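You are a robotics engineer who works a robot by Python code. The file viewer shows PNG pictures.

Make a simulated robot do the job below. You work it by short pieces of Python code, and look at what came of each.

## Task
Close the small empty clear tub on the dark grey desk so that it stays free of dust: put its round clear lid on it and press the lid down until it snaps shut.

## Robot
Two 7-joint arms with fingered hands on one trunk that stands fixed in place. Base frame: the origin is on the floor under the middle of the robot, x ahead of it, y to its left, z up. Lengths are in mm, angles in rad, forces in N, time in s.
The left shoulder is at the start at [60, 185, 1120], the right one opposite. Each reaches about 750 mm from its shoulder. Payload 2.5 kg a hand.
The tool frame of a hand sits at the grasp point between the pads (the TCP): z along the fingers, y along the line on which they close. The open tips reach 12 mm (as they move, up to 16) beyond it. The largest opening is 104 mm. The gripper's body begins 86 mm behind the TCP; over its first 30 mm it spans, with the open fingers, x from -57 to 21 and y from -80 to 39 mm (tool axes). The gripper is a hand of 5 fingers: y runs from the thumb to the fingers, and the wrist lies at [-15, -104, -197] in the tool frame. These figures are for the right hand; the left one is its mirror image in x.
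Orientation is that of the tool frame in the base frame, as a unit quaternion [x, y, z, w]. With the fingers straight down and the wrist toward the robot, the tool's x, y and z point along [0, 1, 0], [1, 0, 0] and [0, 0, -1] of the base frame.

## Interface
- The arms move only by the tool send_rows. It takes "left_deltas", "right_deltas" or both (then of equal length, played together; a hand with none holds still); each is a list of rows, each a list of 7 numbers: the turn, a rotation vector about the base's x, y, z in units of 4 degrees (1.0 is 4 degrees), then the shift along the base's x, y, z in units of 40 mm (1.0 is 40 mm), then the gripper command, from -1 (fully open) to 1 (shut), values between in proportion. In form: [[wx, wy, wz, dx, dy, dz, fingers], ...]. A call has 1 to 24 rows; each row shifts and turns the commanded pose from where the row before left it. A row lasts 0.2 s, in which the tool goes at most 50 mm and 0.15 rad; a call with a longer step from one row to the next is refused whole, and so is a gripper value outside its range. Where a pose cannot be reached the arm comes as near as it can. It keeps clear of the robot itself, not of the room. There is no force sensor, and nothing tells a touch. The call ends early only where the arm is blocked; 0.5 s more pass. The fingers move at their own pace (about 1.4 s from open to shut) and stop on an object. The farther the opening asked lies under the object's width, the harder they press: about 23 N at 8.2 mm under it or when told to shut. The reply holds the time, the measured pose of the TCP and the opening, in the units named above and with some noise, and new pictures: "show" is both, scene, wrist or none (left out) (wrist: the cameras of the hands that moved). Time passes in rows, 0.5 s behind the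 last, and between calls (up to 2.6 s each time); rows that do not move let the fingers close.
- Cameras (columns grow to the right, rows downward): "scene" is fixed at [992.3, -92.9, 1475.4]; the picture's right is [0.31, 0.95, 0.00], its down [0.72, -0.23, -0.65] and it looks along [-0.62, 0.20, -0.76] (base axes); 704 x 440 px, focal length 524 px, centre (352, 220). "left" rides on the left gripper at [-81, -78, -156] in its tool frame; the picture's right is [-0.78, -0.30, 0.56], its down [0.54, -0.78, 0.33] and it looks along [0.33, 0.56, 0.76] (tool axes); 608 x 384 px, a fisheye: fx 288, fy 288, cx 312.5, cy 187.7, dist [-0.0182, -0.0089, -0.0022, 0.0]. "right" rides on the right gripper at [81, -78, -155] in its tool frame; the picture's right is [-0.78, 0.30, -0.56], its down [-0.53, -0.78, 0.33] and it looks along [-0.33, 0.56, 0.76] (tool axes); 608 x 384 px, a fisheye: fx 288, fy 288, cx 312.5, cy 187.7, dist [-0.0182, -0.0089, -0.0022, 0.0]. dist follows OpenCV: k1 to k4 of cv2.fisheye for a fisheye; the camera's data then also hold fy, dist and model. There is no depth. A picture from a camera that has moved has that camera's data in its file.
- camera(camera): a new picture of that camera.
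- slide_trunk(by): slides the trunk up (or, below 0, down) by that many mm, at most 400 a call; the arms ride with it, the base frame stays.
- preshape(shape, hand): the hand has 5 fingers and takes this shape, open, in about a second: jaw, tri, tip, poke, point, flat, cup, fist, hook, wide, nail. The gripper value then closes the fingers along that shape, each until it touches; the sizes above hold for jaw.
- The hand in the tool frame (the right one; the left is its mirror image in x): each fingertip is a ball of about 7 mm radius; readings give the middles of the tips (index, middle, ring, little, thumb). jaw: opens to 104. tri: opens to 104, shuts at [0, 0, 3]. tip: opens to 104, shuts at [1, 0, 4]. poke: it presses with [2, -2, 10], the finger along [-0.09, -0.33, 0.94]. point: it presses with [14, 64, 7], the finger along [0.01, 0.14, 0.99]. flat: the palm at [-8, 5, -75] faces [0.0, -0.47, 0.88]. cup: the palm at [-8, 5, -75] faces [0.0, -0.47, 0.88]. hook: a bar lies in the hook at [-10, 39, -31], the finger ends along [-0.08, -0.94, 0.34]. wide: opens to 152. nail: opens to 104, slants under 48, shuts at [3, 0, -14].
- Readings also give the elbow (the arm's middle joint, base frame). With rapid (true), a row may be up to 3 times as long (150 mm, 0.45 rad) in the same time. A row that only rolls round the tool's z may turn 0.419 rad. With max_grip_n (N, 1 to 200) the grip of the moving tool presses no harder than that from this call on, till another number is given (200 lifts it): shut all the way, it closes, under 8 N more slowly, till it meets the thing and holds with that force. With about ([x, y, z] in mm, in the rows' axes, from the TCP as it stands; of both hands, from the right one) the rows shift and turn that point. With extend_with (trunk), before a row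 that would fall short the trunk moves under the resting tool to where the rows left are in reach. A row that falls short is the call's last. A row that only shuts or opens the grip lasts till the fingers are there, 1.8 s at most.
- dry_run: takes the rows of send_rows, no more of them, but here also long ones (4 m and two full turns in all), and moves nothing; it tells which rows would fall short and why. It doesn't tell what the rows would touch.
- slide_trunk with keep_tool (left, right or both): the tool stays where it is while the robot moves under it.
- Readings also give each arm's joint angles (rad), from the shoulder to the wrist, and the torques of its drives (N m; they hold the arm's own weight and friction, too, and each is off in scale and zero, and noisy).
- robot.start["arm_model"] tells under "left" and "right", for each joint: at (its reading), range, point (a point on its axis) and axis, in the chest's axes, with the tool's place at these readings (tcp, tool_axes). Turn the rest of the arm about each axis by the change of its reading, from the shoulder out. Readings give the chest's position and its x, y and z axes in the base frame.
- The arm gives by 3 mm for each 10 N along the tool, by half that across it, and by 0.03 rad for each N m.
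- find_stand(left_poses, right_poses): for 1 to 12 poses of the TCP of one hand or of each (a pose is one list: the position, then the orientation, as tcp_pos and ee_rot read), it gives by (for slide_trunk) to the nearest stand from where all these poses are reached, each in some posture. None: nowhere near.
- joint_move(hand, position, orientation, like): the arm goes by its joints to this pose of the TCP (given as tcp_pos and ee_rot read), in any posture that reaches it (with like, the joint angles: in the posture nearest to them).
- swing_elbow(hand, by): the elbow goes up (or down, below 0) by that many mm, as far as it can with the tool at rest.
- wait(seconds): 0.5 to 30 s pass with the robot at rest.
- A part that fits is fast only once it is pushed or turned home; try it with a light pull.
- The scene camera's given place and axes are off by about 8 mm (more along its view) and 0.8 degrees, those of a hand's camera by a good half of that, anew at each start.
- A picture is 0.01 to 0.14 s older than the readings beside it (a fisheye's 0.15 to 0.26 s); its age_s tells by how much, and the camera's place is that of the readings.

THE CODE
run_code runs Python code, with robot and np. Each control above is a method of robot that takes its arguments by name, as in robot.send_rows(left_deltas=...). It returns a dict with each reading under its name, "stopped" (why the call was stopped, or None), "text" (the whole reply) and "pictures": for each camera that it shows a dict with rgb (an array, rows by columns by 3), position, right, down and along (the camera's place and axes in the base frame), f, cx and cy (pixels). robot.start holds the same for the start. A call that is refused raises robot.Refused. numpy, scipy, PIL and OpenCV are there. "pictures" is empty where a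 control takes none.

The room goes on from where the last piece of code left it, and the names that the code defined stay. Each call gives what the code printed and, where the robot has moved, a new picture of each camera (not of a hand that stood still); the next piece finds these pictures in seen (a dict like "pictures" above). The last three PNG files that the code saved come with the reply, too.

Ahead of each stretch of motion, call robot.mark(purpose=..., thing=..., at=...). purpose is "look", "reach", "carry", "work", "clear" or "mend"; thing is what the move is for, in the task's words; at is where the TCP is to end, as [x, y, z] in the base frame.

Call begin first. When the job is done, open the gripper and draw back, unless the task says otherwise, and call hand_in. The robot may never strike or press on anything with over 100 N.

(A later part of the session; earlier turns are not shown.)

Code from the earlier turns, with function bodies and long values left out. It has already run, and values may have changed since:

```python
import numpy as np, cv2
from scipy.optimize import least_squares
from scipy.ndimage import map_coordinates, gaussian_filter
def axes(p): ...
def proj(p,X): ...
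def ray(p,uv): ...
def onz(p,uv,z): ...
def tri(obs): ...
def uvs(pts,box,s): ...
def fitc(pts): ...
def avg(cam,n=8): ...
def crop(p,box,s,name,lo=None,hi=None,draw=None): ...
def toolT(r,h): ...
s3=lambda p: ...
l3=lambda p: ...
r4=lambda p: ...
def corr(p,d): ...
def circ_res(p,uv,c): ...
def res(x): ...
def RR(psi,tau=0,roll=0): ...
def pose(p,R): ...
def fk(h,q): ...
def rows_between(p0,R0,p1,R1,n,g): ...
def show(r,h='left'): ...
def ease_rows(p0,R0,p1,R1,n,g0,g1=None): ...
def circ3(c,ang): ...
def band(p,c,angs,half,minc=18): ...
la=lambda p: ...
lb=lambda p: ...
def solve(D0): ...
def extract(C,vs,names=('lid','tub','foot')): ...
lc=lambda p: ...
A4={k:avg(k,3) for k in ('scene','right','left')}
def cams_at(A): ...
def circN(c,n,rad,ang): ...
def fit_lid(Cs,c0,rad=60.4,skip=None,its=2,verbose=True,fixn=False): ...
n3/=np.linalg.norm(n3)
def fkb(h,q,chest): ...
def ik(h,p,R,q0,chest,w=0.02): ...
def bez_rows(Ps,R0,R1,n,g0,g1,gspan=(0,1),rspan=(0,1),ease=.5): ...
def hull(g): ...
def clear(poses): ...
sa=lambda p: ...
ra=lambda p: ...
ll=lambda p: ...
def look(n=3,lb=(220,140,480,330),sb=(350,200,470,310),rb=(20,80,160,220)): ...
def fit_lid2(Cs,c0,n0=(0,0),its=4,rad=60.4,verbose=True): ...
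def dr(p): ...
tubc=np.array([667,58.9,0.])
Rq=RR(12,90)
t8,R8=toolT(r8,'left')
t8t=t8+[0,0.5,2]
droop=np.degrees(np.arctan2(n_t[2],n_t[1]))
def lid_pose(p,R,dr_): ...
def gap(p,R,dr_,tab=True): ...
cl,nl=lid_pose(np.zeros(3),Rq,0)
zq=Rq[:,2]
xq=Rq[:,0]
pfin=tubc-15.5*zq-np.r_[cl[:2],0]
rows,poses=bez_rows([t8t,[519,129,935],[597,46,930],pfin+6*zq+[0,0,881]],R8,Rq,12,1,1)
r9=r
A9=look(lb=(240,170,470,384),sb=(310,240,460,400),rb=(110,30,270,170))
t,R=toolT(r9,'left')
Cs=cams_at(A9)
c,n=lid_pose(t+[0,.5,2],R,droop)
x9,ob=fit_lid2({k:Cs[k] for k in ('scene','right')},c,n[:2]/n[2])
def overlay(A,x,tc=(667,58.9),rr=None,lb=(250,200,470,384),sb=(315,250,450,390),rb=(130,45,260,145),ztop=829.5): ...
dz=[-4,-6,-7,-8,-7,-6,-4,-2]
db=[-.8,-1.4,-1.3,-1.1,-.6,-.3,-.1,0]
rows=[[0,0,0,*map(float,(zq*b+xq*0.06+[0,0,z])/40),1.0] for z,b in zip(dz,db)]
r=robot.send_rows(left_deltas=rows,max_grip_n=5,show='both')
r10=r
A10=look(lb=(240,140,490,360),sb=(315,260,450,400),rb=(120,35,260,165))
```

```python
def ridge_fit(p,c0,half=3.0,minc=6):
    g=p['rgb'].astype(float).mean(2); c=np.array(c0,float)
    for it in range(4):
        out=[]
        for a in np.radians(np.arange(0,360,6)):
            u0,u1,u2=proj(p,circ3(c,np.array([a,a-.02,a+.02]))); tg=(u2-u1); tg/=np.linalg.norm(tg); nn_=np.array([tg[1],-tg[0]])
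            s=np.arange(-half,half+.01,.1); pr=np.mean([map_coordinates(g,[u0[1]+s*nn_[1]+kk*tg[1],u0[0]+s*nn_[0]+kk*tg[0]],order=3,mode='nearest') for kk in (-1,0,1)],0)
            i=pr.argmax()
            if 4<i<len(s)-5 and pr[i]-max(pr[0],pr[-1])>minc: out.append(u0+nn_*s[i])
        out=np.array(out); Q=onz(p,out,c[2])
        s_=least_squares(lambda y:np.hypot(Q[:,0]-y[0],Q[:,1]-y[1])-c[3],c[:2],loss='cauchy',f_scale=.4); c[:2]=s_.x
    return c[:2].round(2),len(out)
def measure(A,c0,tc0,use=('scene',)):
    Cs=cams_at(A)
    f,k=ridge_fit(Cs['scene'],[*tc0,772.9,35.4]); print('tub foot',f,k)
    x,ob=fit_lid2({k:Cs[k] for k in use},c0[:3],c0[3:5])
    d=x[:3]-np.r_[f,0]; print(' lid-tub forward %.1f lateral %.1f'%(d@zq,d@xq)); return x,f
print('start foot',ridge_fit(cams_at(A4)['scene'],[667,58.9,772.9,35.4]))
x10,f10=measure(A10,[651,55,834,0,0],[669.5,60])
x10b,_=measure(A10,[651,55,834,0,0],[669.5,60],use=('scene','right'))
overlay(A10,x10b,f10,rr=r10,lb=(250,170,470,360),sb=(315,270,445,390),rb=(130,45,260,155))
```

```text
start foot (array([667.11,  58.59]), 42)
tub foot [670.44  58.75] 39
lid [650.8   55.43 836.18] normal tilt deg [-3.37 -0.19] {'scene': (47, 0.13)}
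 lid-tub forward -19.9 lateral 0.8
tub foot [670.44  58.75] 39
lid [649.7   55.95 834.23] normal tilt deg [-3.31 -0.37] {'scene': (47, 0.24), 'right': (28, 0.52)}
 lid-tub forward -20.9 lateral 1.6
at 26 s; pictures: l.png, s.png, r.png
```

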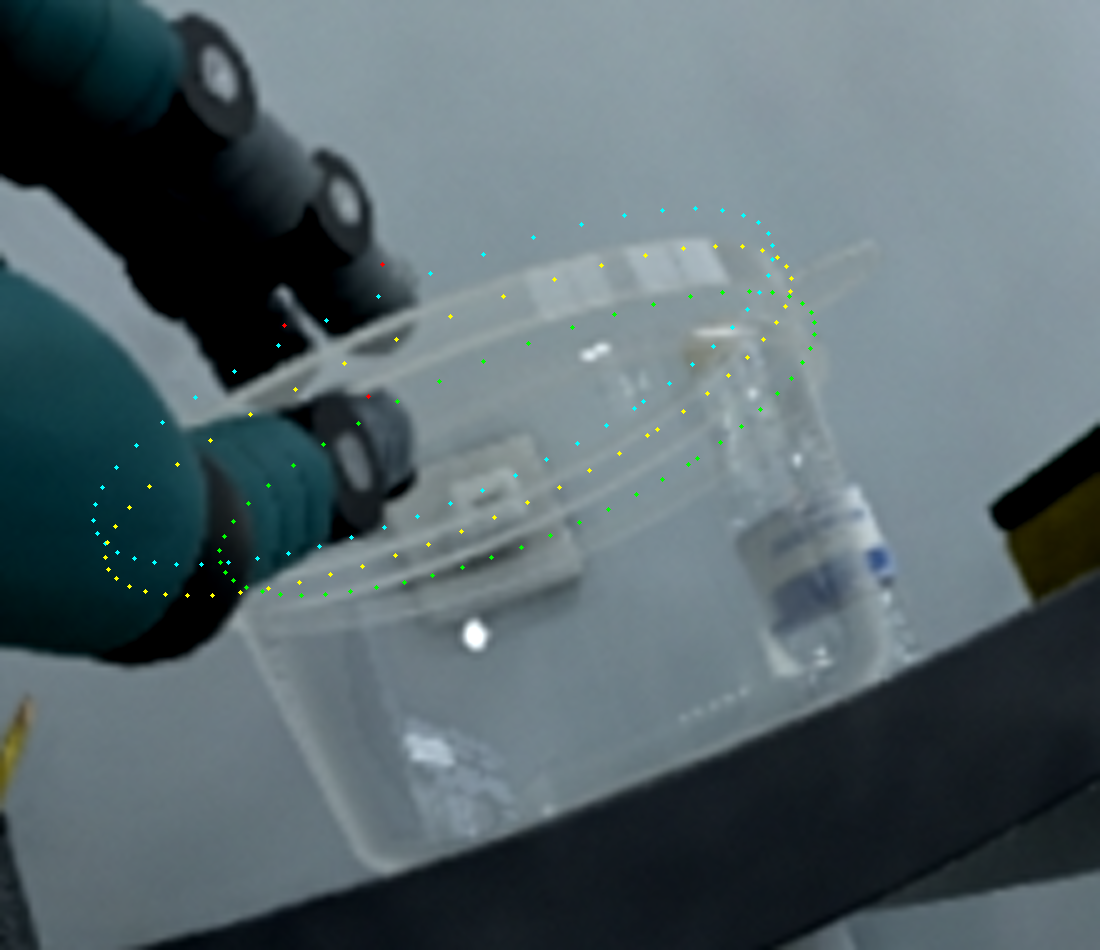

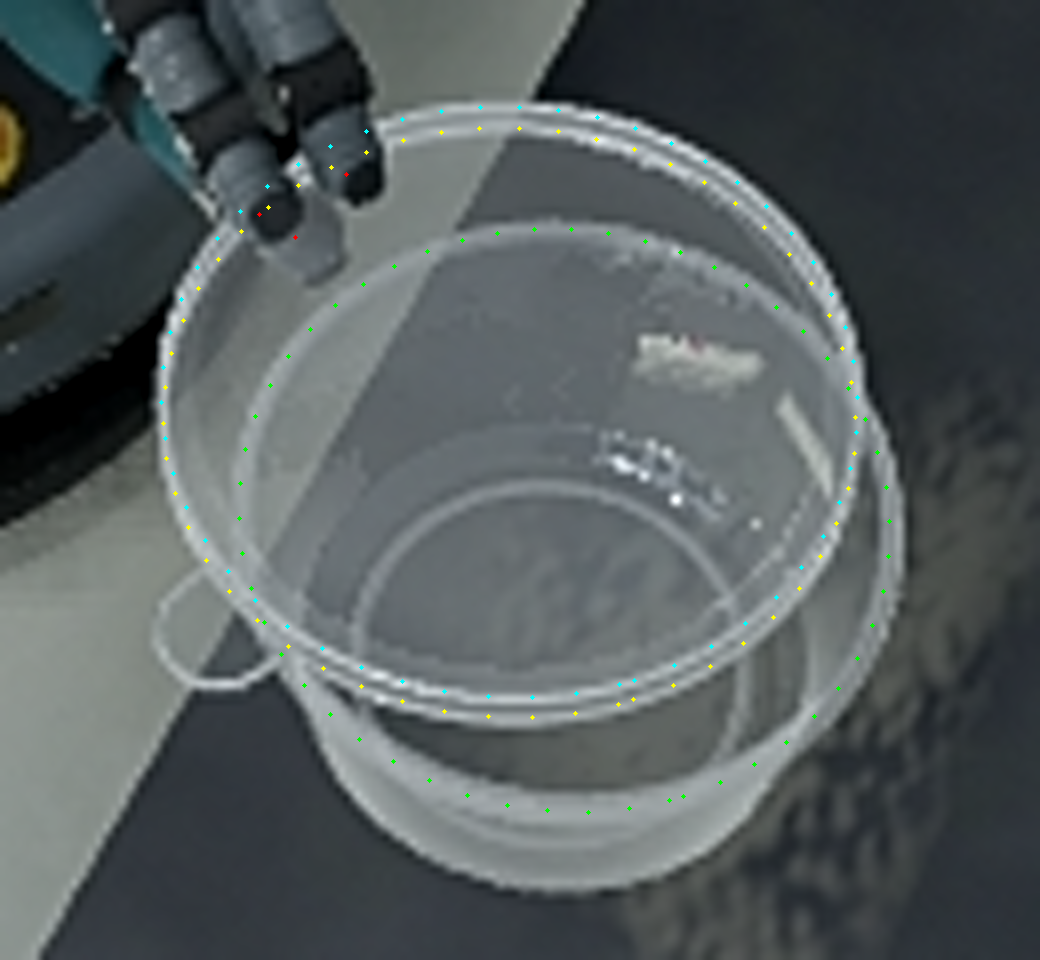

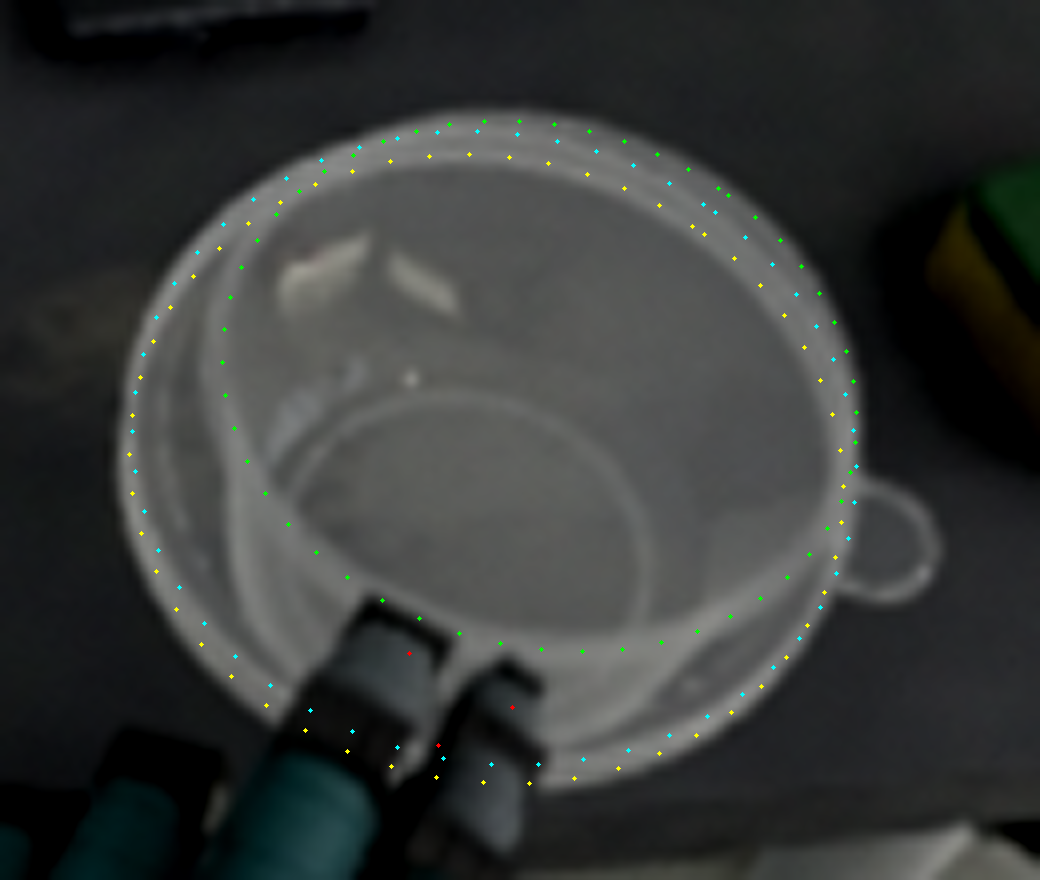

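```python
robot.mark(purpose='reach',thing='round clear lid',at=[578,40,811])
Gp=0.5
def mv(f,l,z,g): return [0,0,0,*map(float,(zq*f+xq*l+np.array([0,0,z]))/40),float(g)]
rows=[mv(0,0,0,Gp),mv(-4,1,0,Gp),mv(-9,4,-1,Gp),mv(-6,4,-6,Gp),mv(-2,3,-10,Gp),mv(0,0.5,-6,Gp)]
r=robot.send_rows(left_deltas=rows,show='both'); show(r); r11=r
A11=look(lb=(240,140,490,360),sb=(315,260,450,400),rb=(120,35,260,185))
x11,f11=measure(A11,x10b,f10); x11b,_=measure(A11,x10b,f10,use=('scene','right'))
```

```text
t 29.1 stopped None tcp [576.4  40.9 810.8] psi/tau/roll [-39.09  89.68  50.91] w 26.5
 tips [[-9.2, 20.2, 4.5], [9.1, 20.1, 4.0], [25.4, -6.9, -55.7], [36.0, -7.7, -61.6], [-0.4, -21.1, 2.8]]
 tips base [[582.8, 32.7, 830.9], [578.5, 50.6, 830.9], [516.6, 54.4, 804.2], [508.7, 63.5, 803.5], [579.1, 41.2, 789.7]]
 q [0.628, 0.112, -1.25, 1.037, -1.658, -1.442, 2.098] tq [10.9, -1.6, 3.56, 3.59, -0.6, -0.31, -0.02] chest [3.8, -0.6, 1020.2]
tub foot [670.05  58.95] 39
lid [649.49  55.7  835.52] normal tilt deg [-5.59 -0.38] {'scene': (52, 0.1)}
 lid-tub forward -20.8 lateral 1.1
tub foot [670.05  58.95] 39
lid [648.44  56.3  833.66] normal tilt deg [-5.48 -0.5 ] {'scene': (53, 0.26), 'right': (29, 0.75)}
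 lid-tub forward -21.7 lateral 1.9
at 29 s; pictures: scene, left, l.png, s.png, r.png
```

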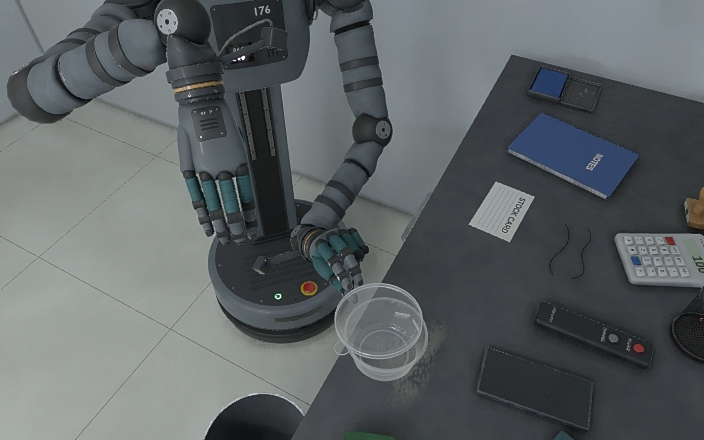

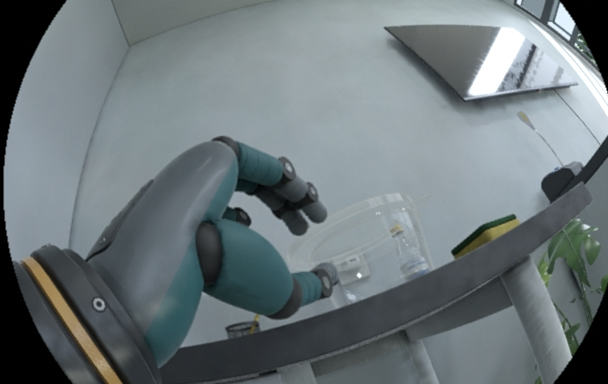

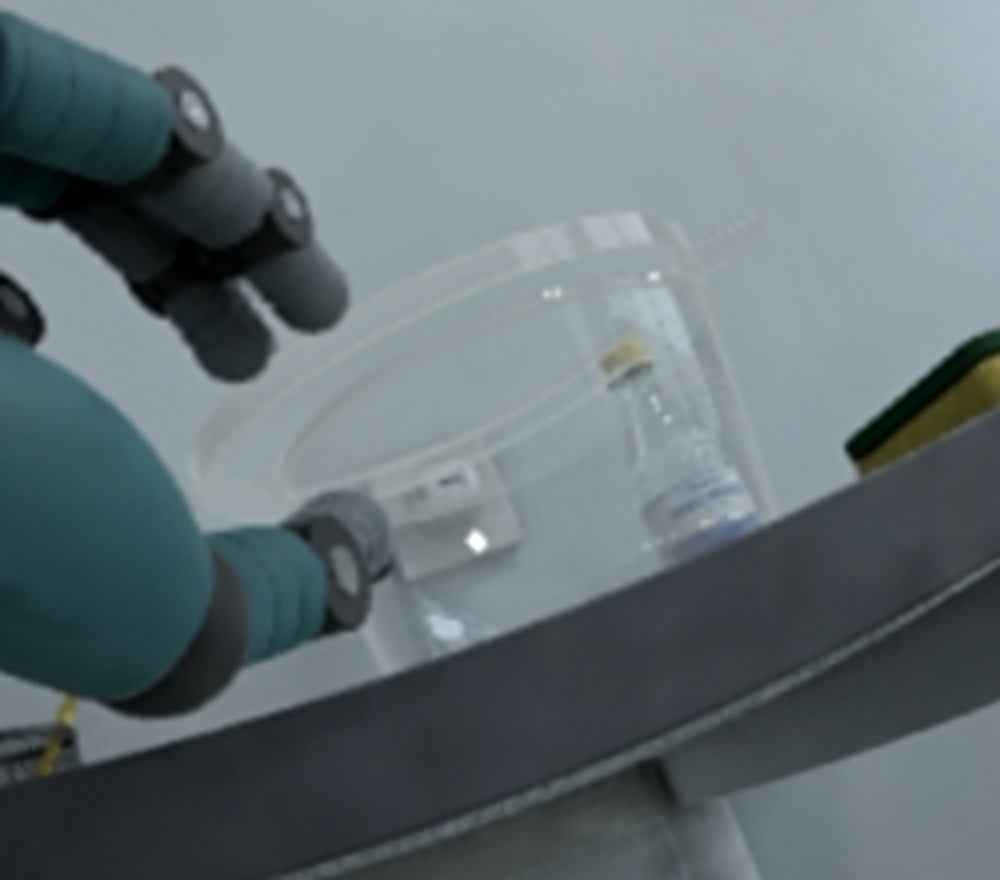

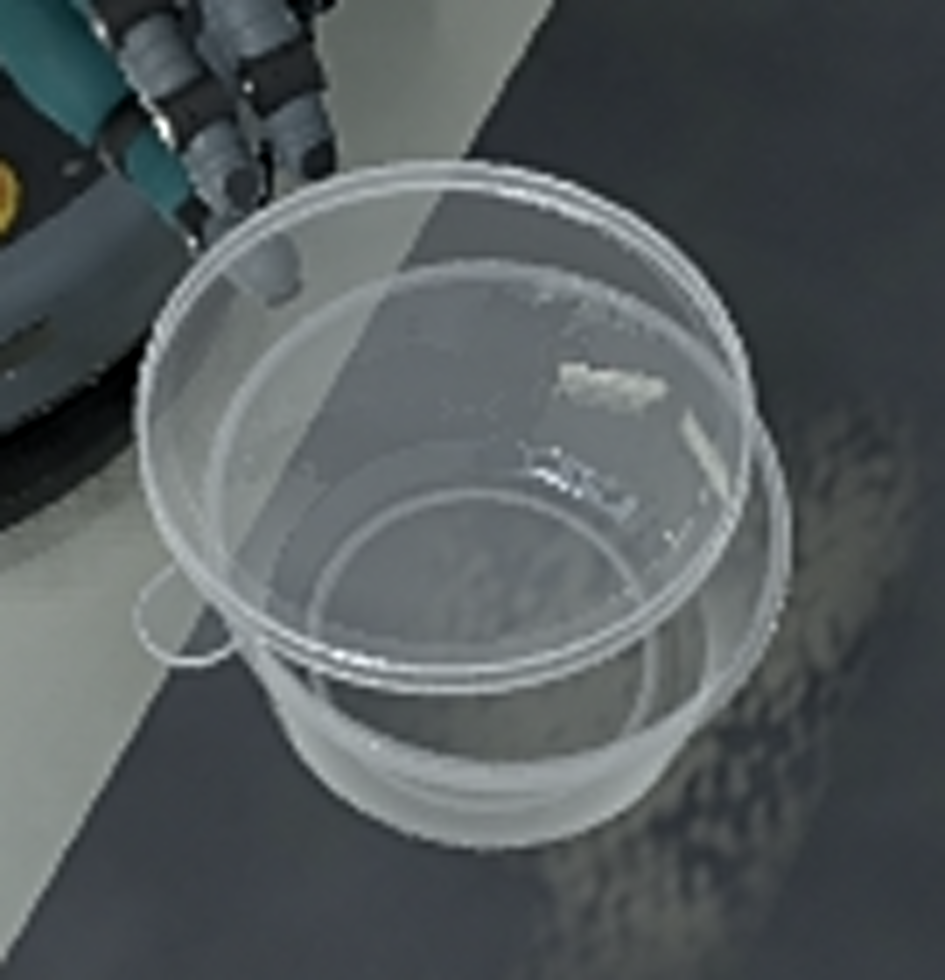

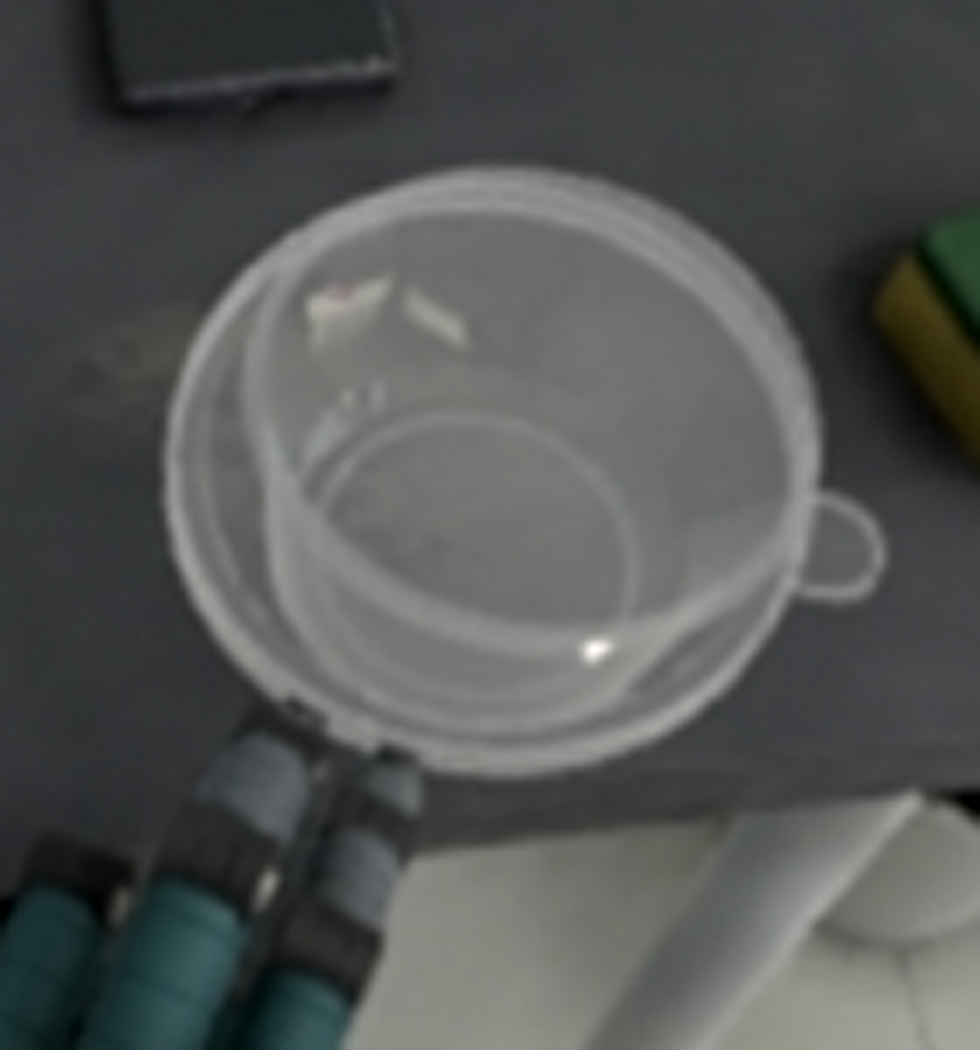

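```python
robot.mark(purpose='work',thing='round clear lid',at=[600.5,44.5,807.5])
rows=[mv(0.5,0,-4,Gp),mv(3,-.1,0,Gp),mv(5,-.3,0,Gp),mv(5,-.4,0,Gp),mv(5,-.4,.3,Gp),mv(4,-.3,.3,Gp),mv(2,0,0,Gp)]
r=robot.send_rows(left_deltas=rows,show='both'); show(r); r12=r
A12=look(lb=(240,140,490,360),sb=(315,260,450,400),rb=(120,35,260,185))
x12,f12=measure(A12,[669,59,832,0,0],f11); x12b,_=measure(A12,x12,f12,use=('scene','right'))
```

```text
t 31.0 stopped None tcp [601.1  44.  805.5] psi/tau/roll [-24.97  89.67  36.96] w 26.5
 tips [[-9.2, 20.2, 4.5], [9.1, 20.1, 4.0], [25.4, -6.9, -55.7], [36.0, -7.7, -61.6], [-0.4, -21.1, 2.8]]
 tips base [[607.5, 35.9, 825.6], [603.2, 53.7, 825.6], [541.3, 57.3, 798.9], [533.3, 66.4, 798.2], [603.8, 44.2, 784.4]]
 q [0.688, 0.045, -1.239, 0.852, -1.653, -1.419, 2.206] tq [12.38, -1.19, 2.98, 3.63, -0.55, -0.36, 0.02] chest [3.9, -0.6, 1020.2]
tub foot [672.55  59.38] 52
lid [661.39  64.74 809.94] normal tilt deg [-1.06  0.61] {'scene': (41, 0.18)}
 lid-tub forward -9.8 lateral 7.6
tub foot [672.53  59.39] 52
lid [661.36  64.76 809.9 ] normal tilt deg [-1.05  0.6 ] {'scene': (41, 0.19)}
 lid-tub forward -9.8 lateral 7.6
at 31 s; pictures: scene, left, l.png, s.png, r.png
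```

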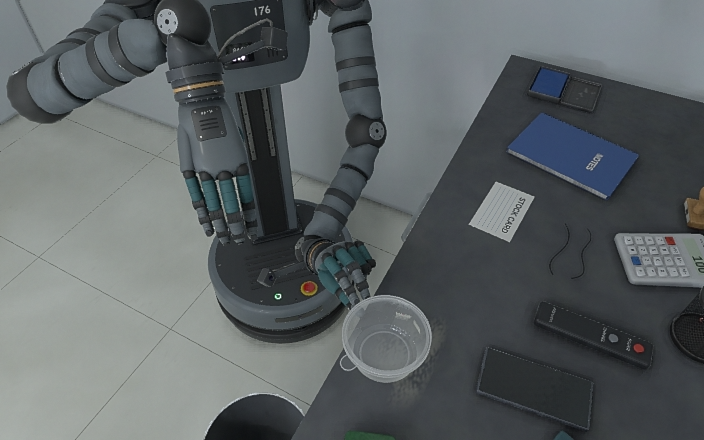

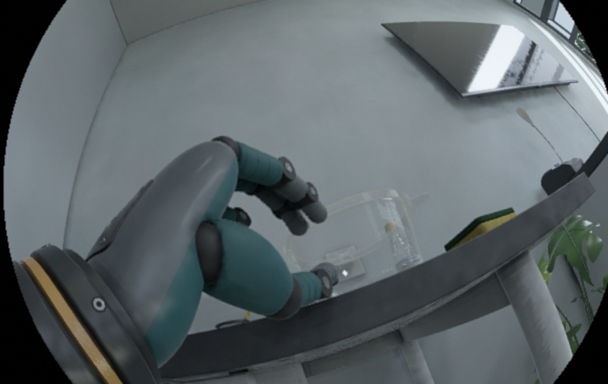

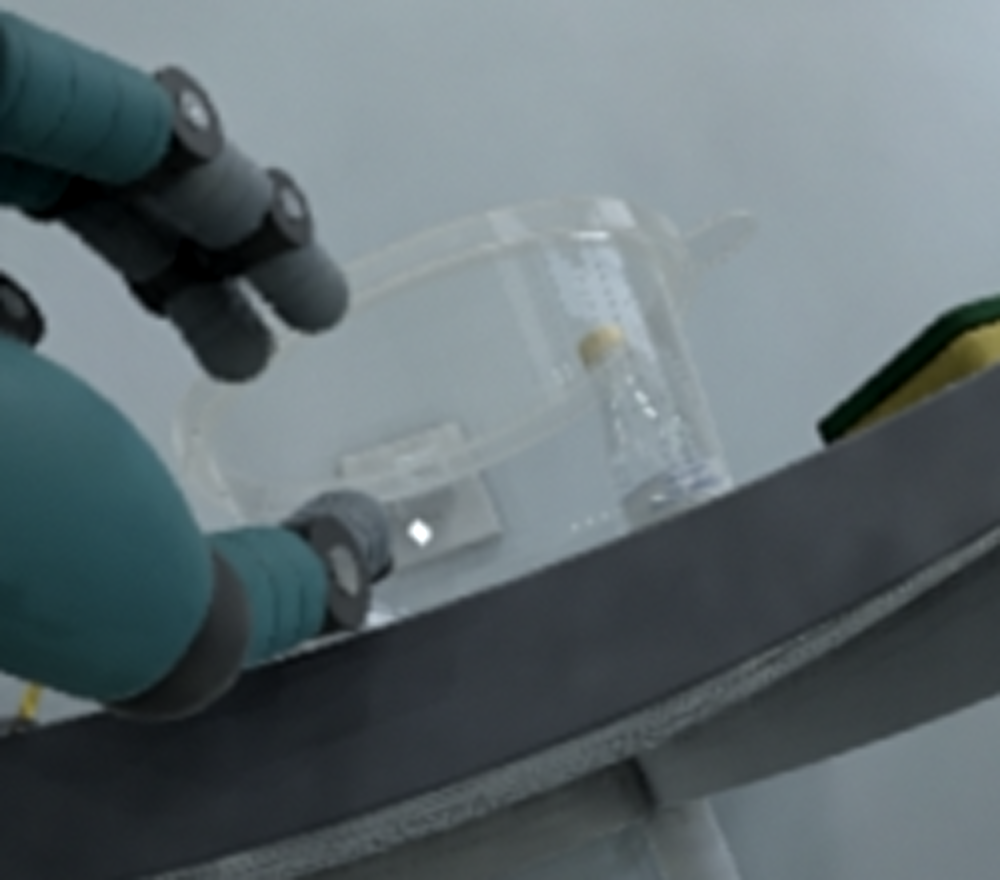

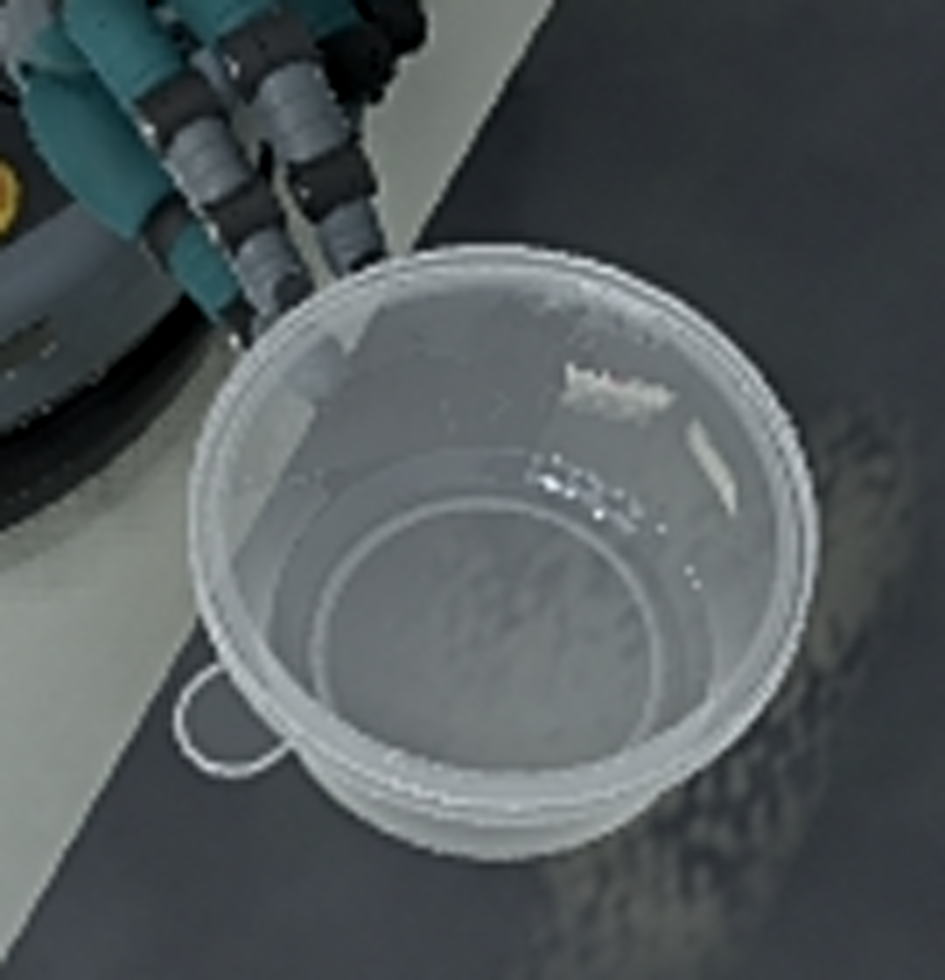

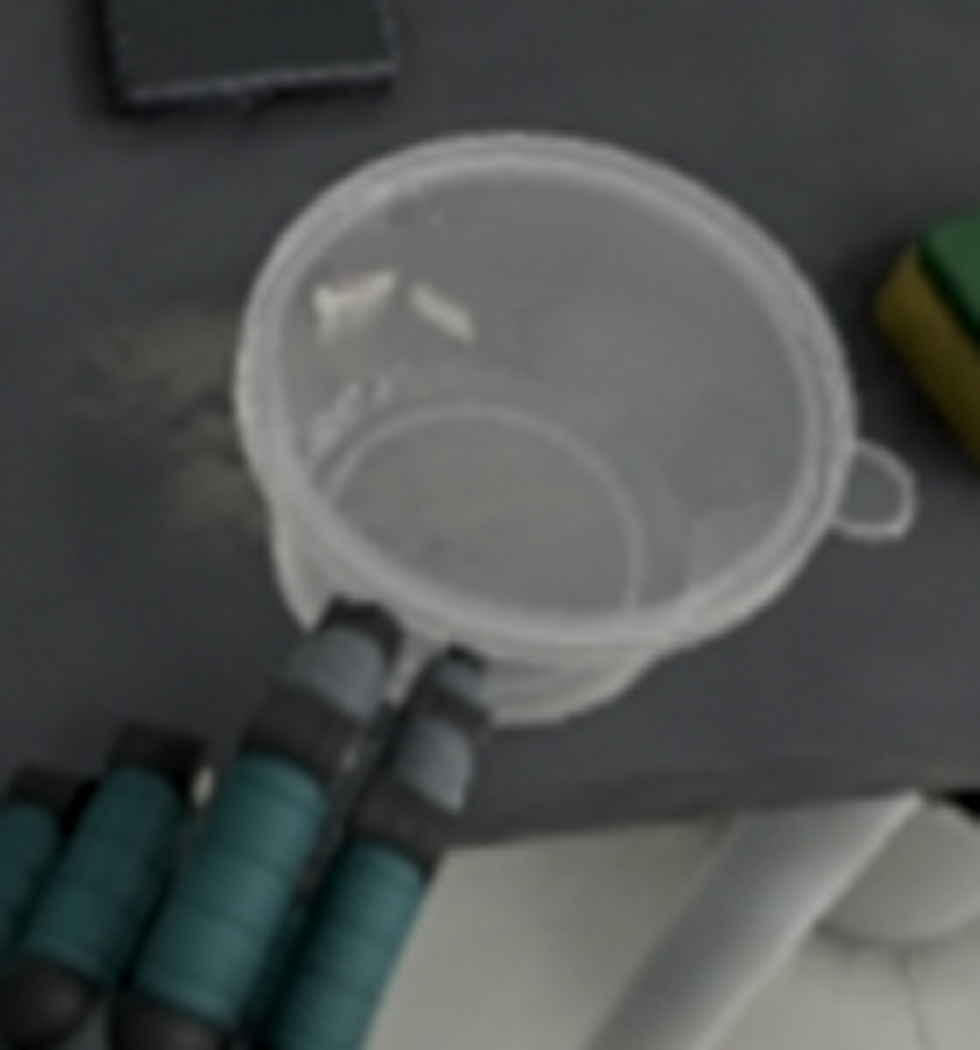

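```python
def outer_pts(p,c,angs,half=4):
    g=p['rgb'].astype(float).mean(2); out=[]
    for a in np.radians(angs):
        u0,u1,u2=proj(p,circ3(c,np.array([a,a-.02,a+.02]))); tg=(u2-u1); tg/=np.linalg.norm(tg); n=np.array([tg[1],-tg[0]])
        if n@(u0-proj(p,c[:3])[0])<0: n=-n
        s=np.arange(-half,half+.01,.05); pr=np.mean([map_coordinates(g,[u0[1]+s*n[1]+k*tg[1],u0[0]+s*n[0]+k*tg[0]],order=3) for k in (-1,0,1)],0)
        dpr=np.gradient(pr); i=dpr.argmin()
        if dpr[i]<-0.8 and 5<i<len(s)-6: out.append((a,*(u0+n*s[i])))
    return np.array(out)
def sil_fit(A,c0,angs,tilt=True):
    Cs=cams_at(A); ob={k:outer_pts(Cs[k],np.r_[c0,61.5],angs[k]) for k in angs}
    def rs(x):
        r=[]
        for k,o in ob.items():
            p=Cs[k]; n=np.array([x[3],x[4],1.]); d=ray(p,o[:,1:]); e=[]
            for dz_ in (-3.2,3.2):
                c=x[:3]+[0,0,dz_]; Q=p['position']+d*(((c-p['position'])@n)/(d@n))[:,None]; e.append(np.linalg.norm(Q-c,axis=1)-x[5])
            r+=list(np.minimum(*e)/.4)
        return np.r_[r,x[3:5]*(10 if tilt else 1e4)]
    s=least_squares(rs,np.r_[c0,0,0,61.3],loss='cauchy',x_scale='jac'); x=s.x
    print('centre',x[:3].round(2),'tilt',np.degrees(x[3:5]).round(2),'R',x[5].round(2),'med',np.median(np.abs(s.fun)).round(2),{k:len(o) for k,o in ob.items()}); return x
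angs={'scene':np.r_[np.arange(20,150,4),np.arange(235,285,4)],'right':np.arange(-60,130,4)}
xs12=sil_fit(A12,[672.5,59.4,832],angs)
sil_fit(A4,[539.5,173.8,775.2],{'scene':np.r_[np.arange(-30,20,4),np.arange(200,290,4),np.arange(120,150,4)],'right':np.arange(-100,10,4)})
overlay(A12,xs12[:5],f12,rr=r12,lb=(270,170,450,320),sb=(325,280,445,390),rb=(140,45,260,155))
```

```text
centre [672.67  59.64 830.07] tilt [-0.93 -0.46] R 61.7 med 0.48 {'scene': 46, 'right': 48}
centre [539.07 174.24 774.08] tilt [-0.23 -0.1 ] R 61.84 med 0.3 {'scene': 42, 'right': 28}
at 31 s; pictures: l.png, s.png, r.png
```

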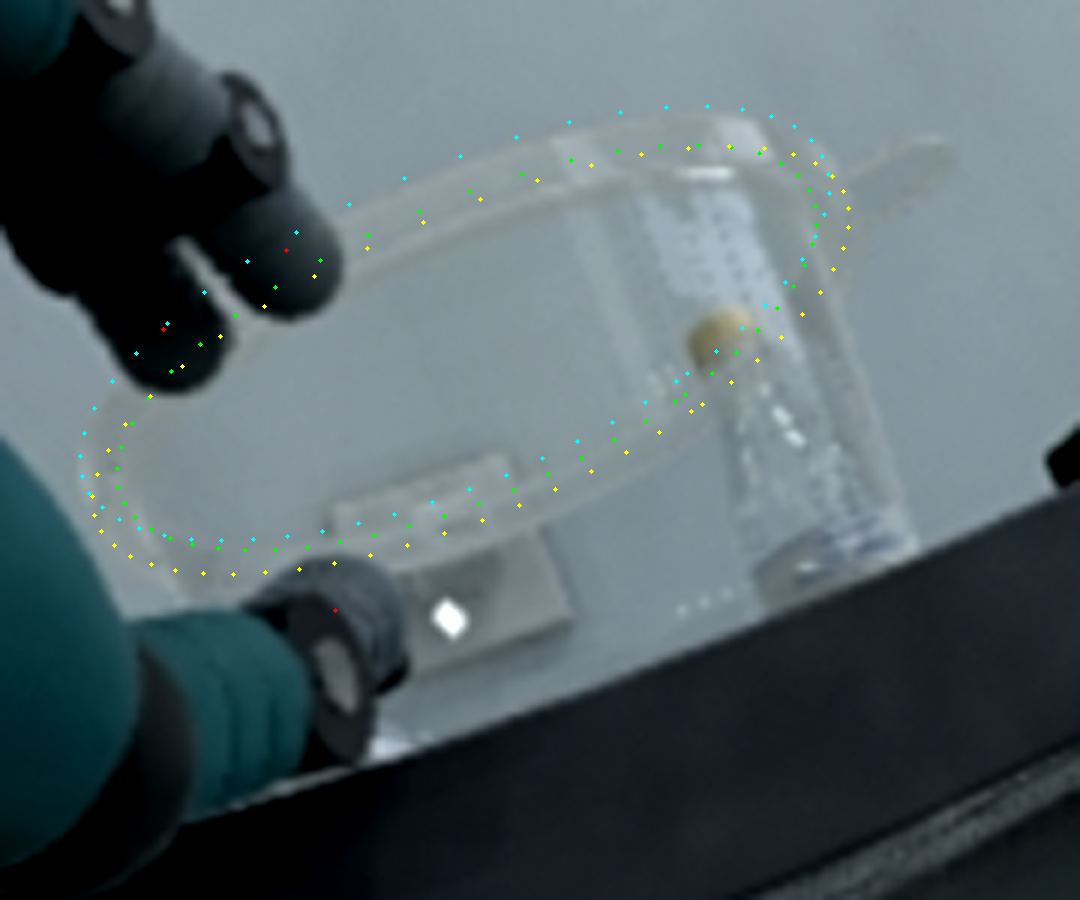

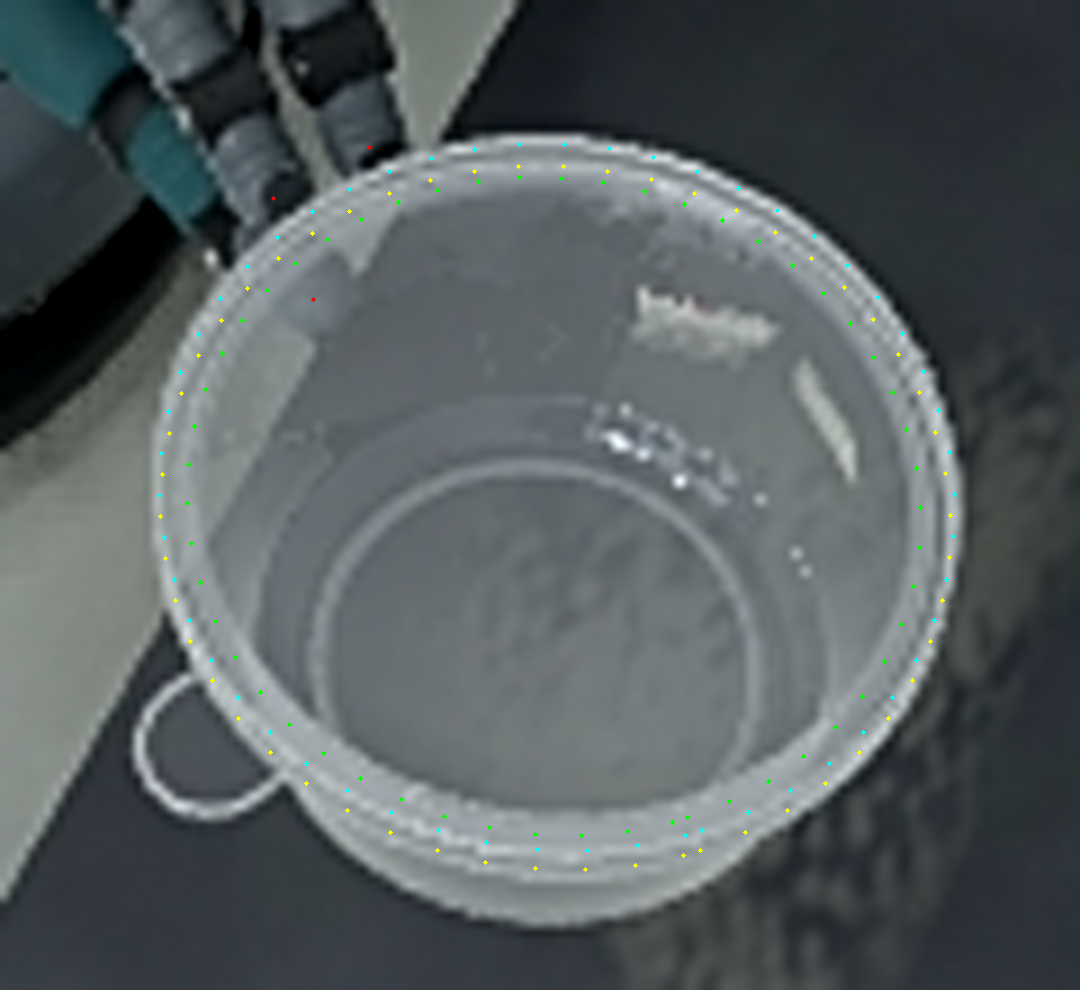

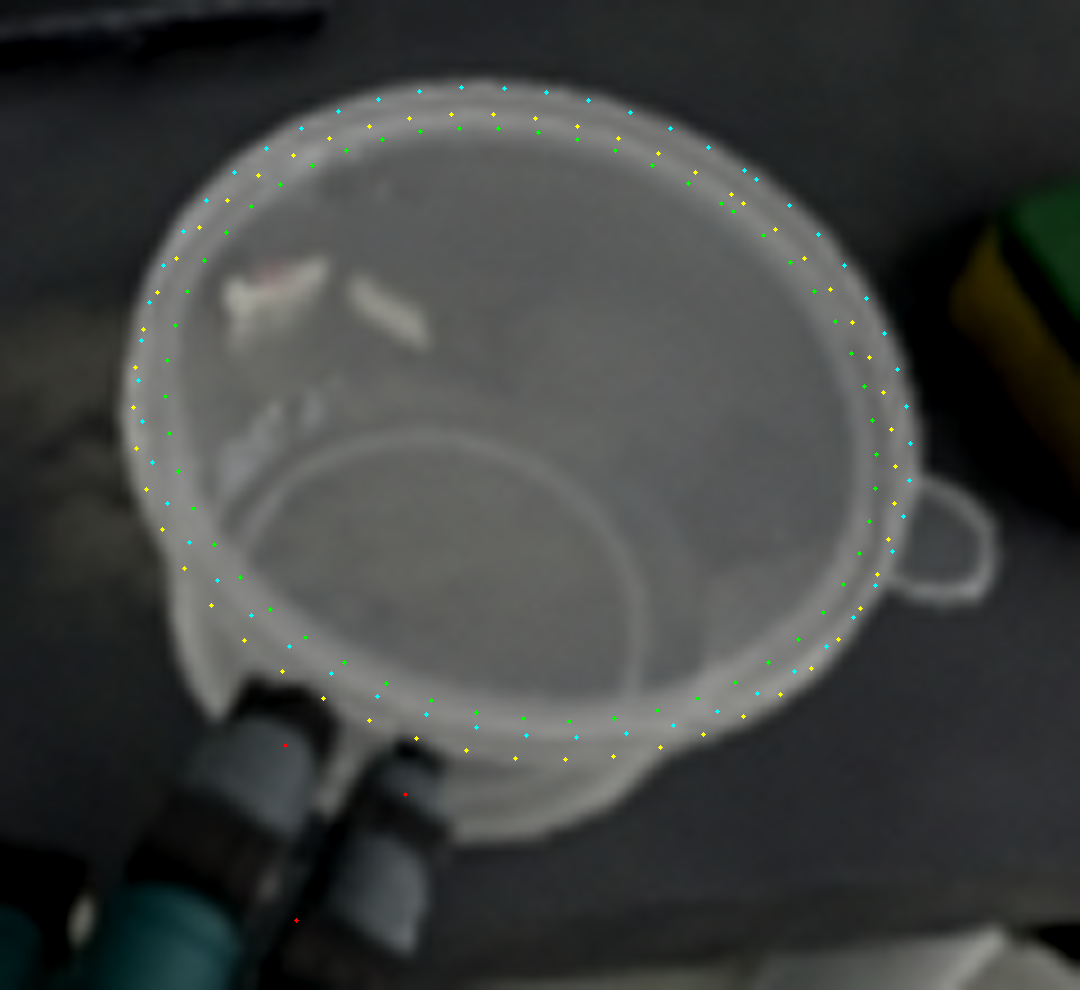

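```python
tc=np.array([672.6,59.5,834.]); t,R=toolT(r12,'left')
Rk=RR(0,19.5,0); tipk=np.array([-2,-2,10.])
ph=tc+[0,0,28]-Rk@tipk
rows,poses=bez_rows([t,[560,36,812],[585,45,925],ph],R,Rk,13,Gp,Gp,rspan=(0.04,1),ease=.4)
def hull2(g):
    o=52*(1-g)/2+7.5
    return [((0,-o,3),8.5),((0,-o-8,-20),11),((0,-min(o+15,55),-50),14),((0,-52,-90),28),((-9,o,4),8),((9,o,4),8),((25,-7,-55),9),((30,15,-40),9),((-81,-78,-156),35)]
out=[]
for p,R_,g in poses:
    b=1e9
    for c,rad in hull2(g):
        X=p+R_@c; b=min(b,np.hypot(max(460-X@n3,0),max(X[2]-771,0))-rad,np.hypot(max(np.hypot(*(X[:2]-tc[:2]))-61.5,0),max(X[2]-834,826-X[2],0))-rad)
    out.append((p.round().tolist(),round(b,1)))
print(out)
d=robot.dry_run(left_deltas=rows+[[0,0,0,0,0,-1.1,Gp]]); print(d['text'])
if 'every row' in d['text'] and min(o[1] for o in out[2:])>4:
    robot.mark(purpose='reach',thing='round clear lid',at=(tc-Rk@tipk).round(1).tolist())
    r=robot.send_rows(left_deltas=rows,max_grip_n=200); show(r)
    r=robot.preshape(shape='poke',hand='left'); show(r); r13=r
    A13=look(n=8,lb=(220,130,480,384),sb=(315,240,450,400),rb=(120,20,270,170))
```

```text
[([601.0, 44.0, 806.0], np.float64(0.1)), ([595.0, 43.0, 807.0], np.float64(5.8)), ([589.0, 42.0, 812.0], np.float64(9.9)), ([585.0, 41.0, 819.0], np.float64(13.1)), ([582.0, 41.0, 829.0], np.float64(17.2)), ([582.0, 42.0, 842.0], np.float64(23.2)), ([586.0, 43.0, 855.0], np.float64(26.5)), ([592.0, 45.0, 867.0], np.float64(25.3)), ([602.0, 47.0, 877.0], np.float64(26.1)), ([614.0, 50.0, 884.0], np.float64(27.8)), ([628.0, 53.0, 886.0], np.float64(29.8)), ([643.0, 56.0, 884.0], np.float64(29.5)), ([658.0, 59.0, 879.0], np.float64(25.8)), ([671.0, 62.0, 872.0], np.float64(19.9))]
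every row is in reach
left fingertips at the last pose, as now bent (base frame): [[691.0, 52.0, 833.0], [691.0, 70.0, 833.0], [645.0, 86.0, 880.0], [642.0, 97.0, 886.0], [652.0, 61.0, 820.0]]
t 34.1 stopped None tcp [671.5  61.  873. ] psi/tau/roll [-0.04 19.79 -0.24] w 26.8
 tips [[-9.2, 20.2, 4.5], [9.1, 20.1, 4.0], [25.4, -6.9, -55.7], [36.0, -7.7, -61.6], [-0.4, -21.1, 2.8]]
 tips base [[692.0, 51.8, 875.6], [691.8, 70.1, 876.0], [646.2, 86.7, 923.0], [643.5, 97.3, 928.2], [652.6, 60.6, 863.2]]
 q [1.133, 0.147, -0.705, 1.218, 0.216, -1.232, 0.623] tq [15.5, 0.35, 4.16, 3.95, -0.5, 0.61, 0.06] chest [4.5, 0.4, 1019.9]
t 35.7 stopped None tcp [671.7  61.1 873.2] psi/tau/roll [ 0.11 19.87 -0.18] w 0.0
 tips [[-2.1, 3.5, 5.0], [9.2, -3.2, -44.0], [24.2, -6.9, -50.0], [38.4, -9.2, -55.8], [-11.4, -0.1, -39.8]]
 tips base [[676.7, 59.0, 869.7], [653.7, 70.4, 913.5], [648.2, 85.4, 917.8], [644.0, 99.6, 922.4], [658.1, 49.8, 910.6]]
 q [1.131, 0.147, -0.707, 1.218, 0.213, -1.23, 0.627] tq [15.78, 0.13, 4.13, 3.71, -0.43, 0.54, -0.05] chest [4.4, 0.5, 1019.9]
at 36 s; pictures: scene, left, l.png, s.png, r.png
```

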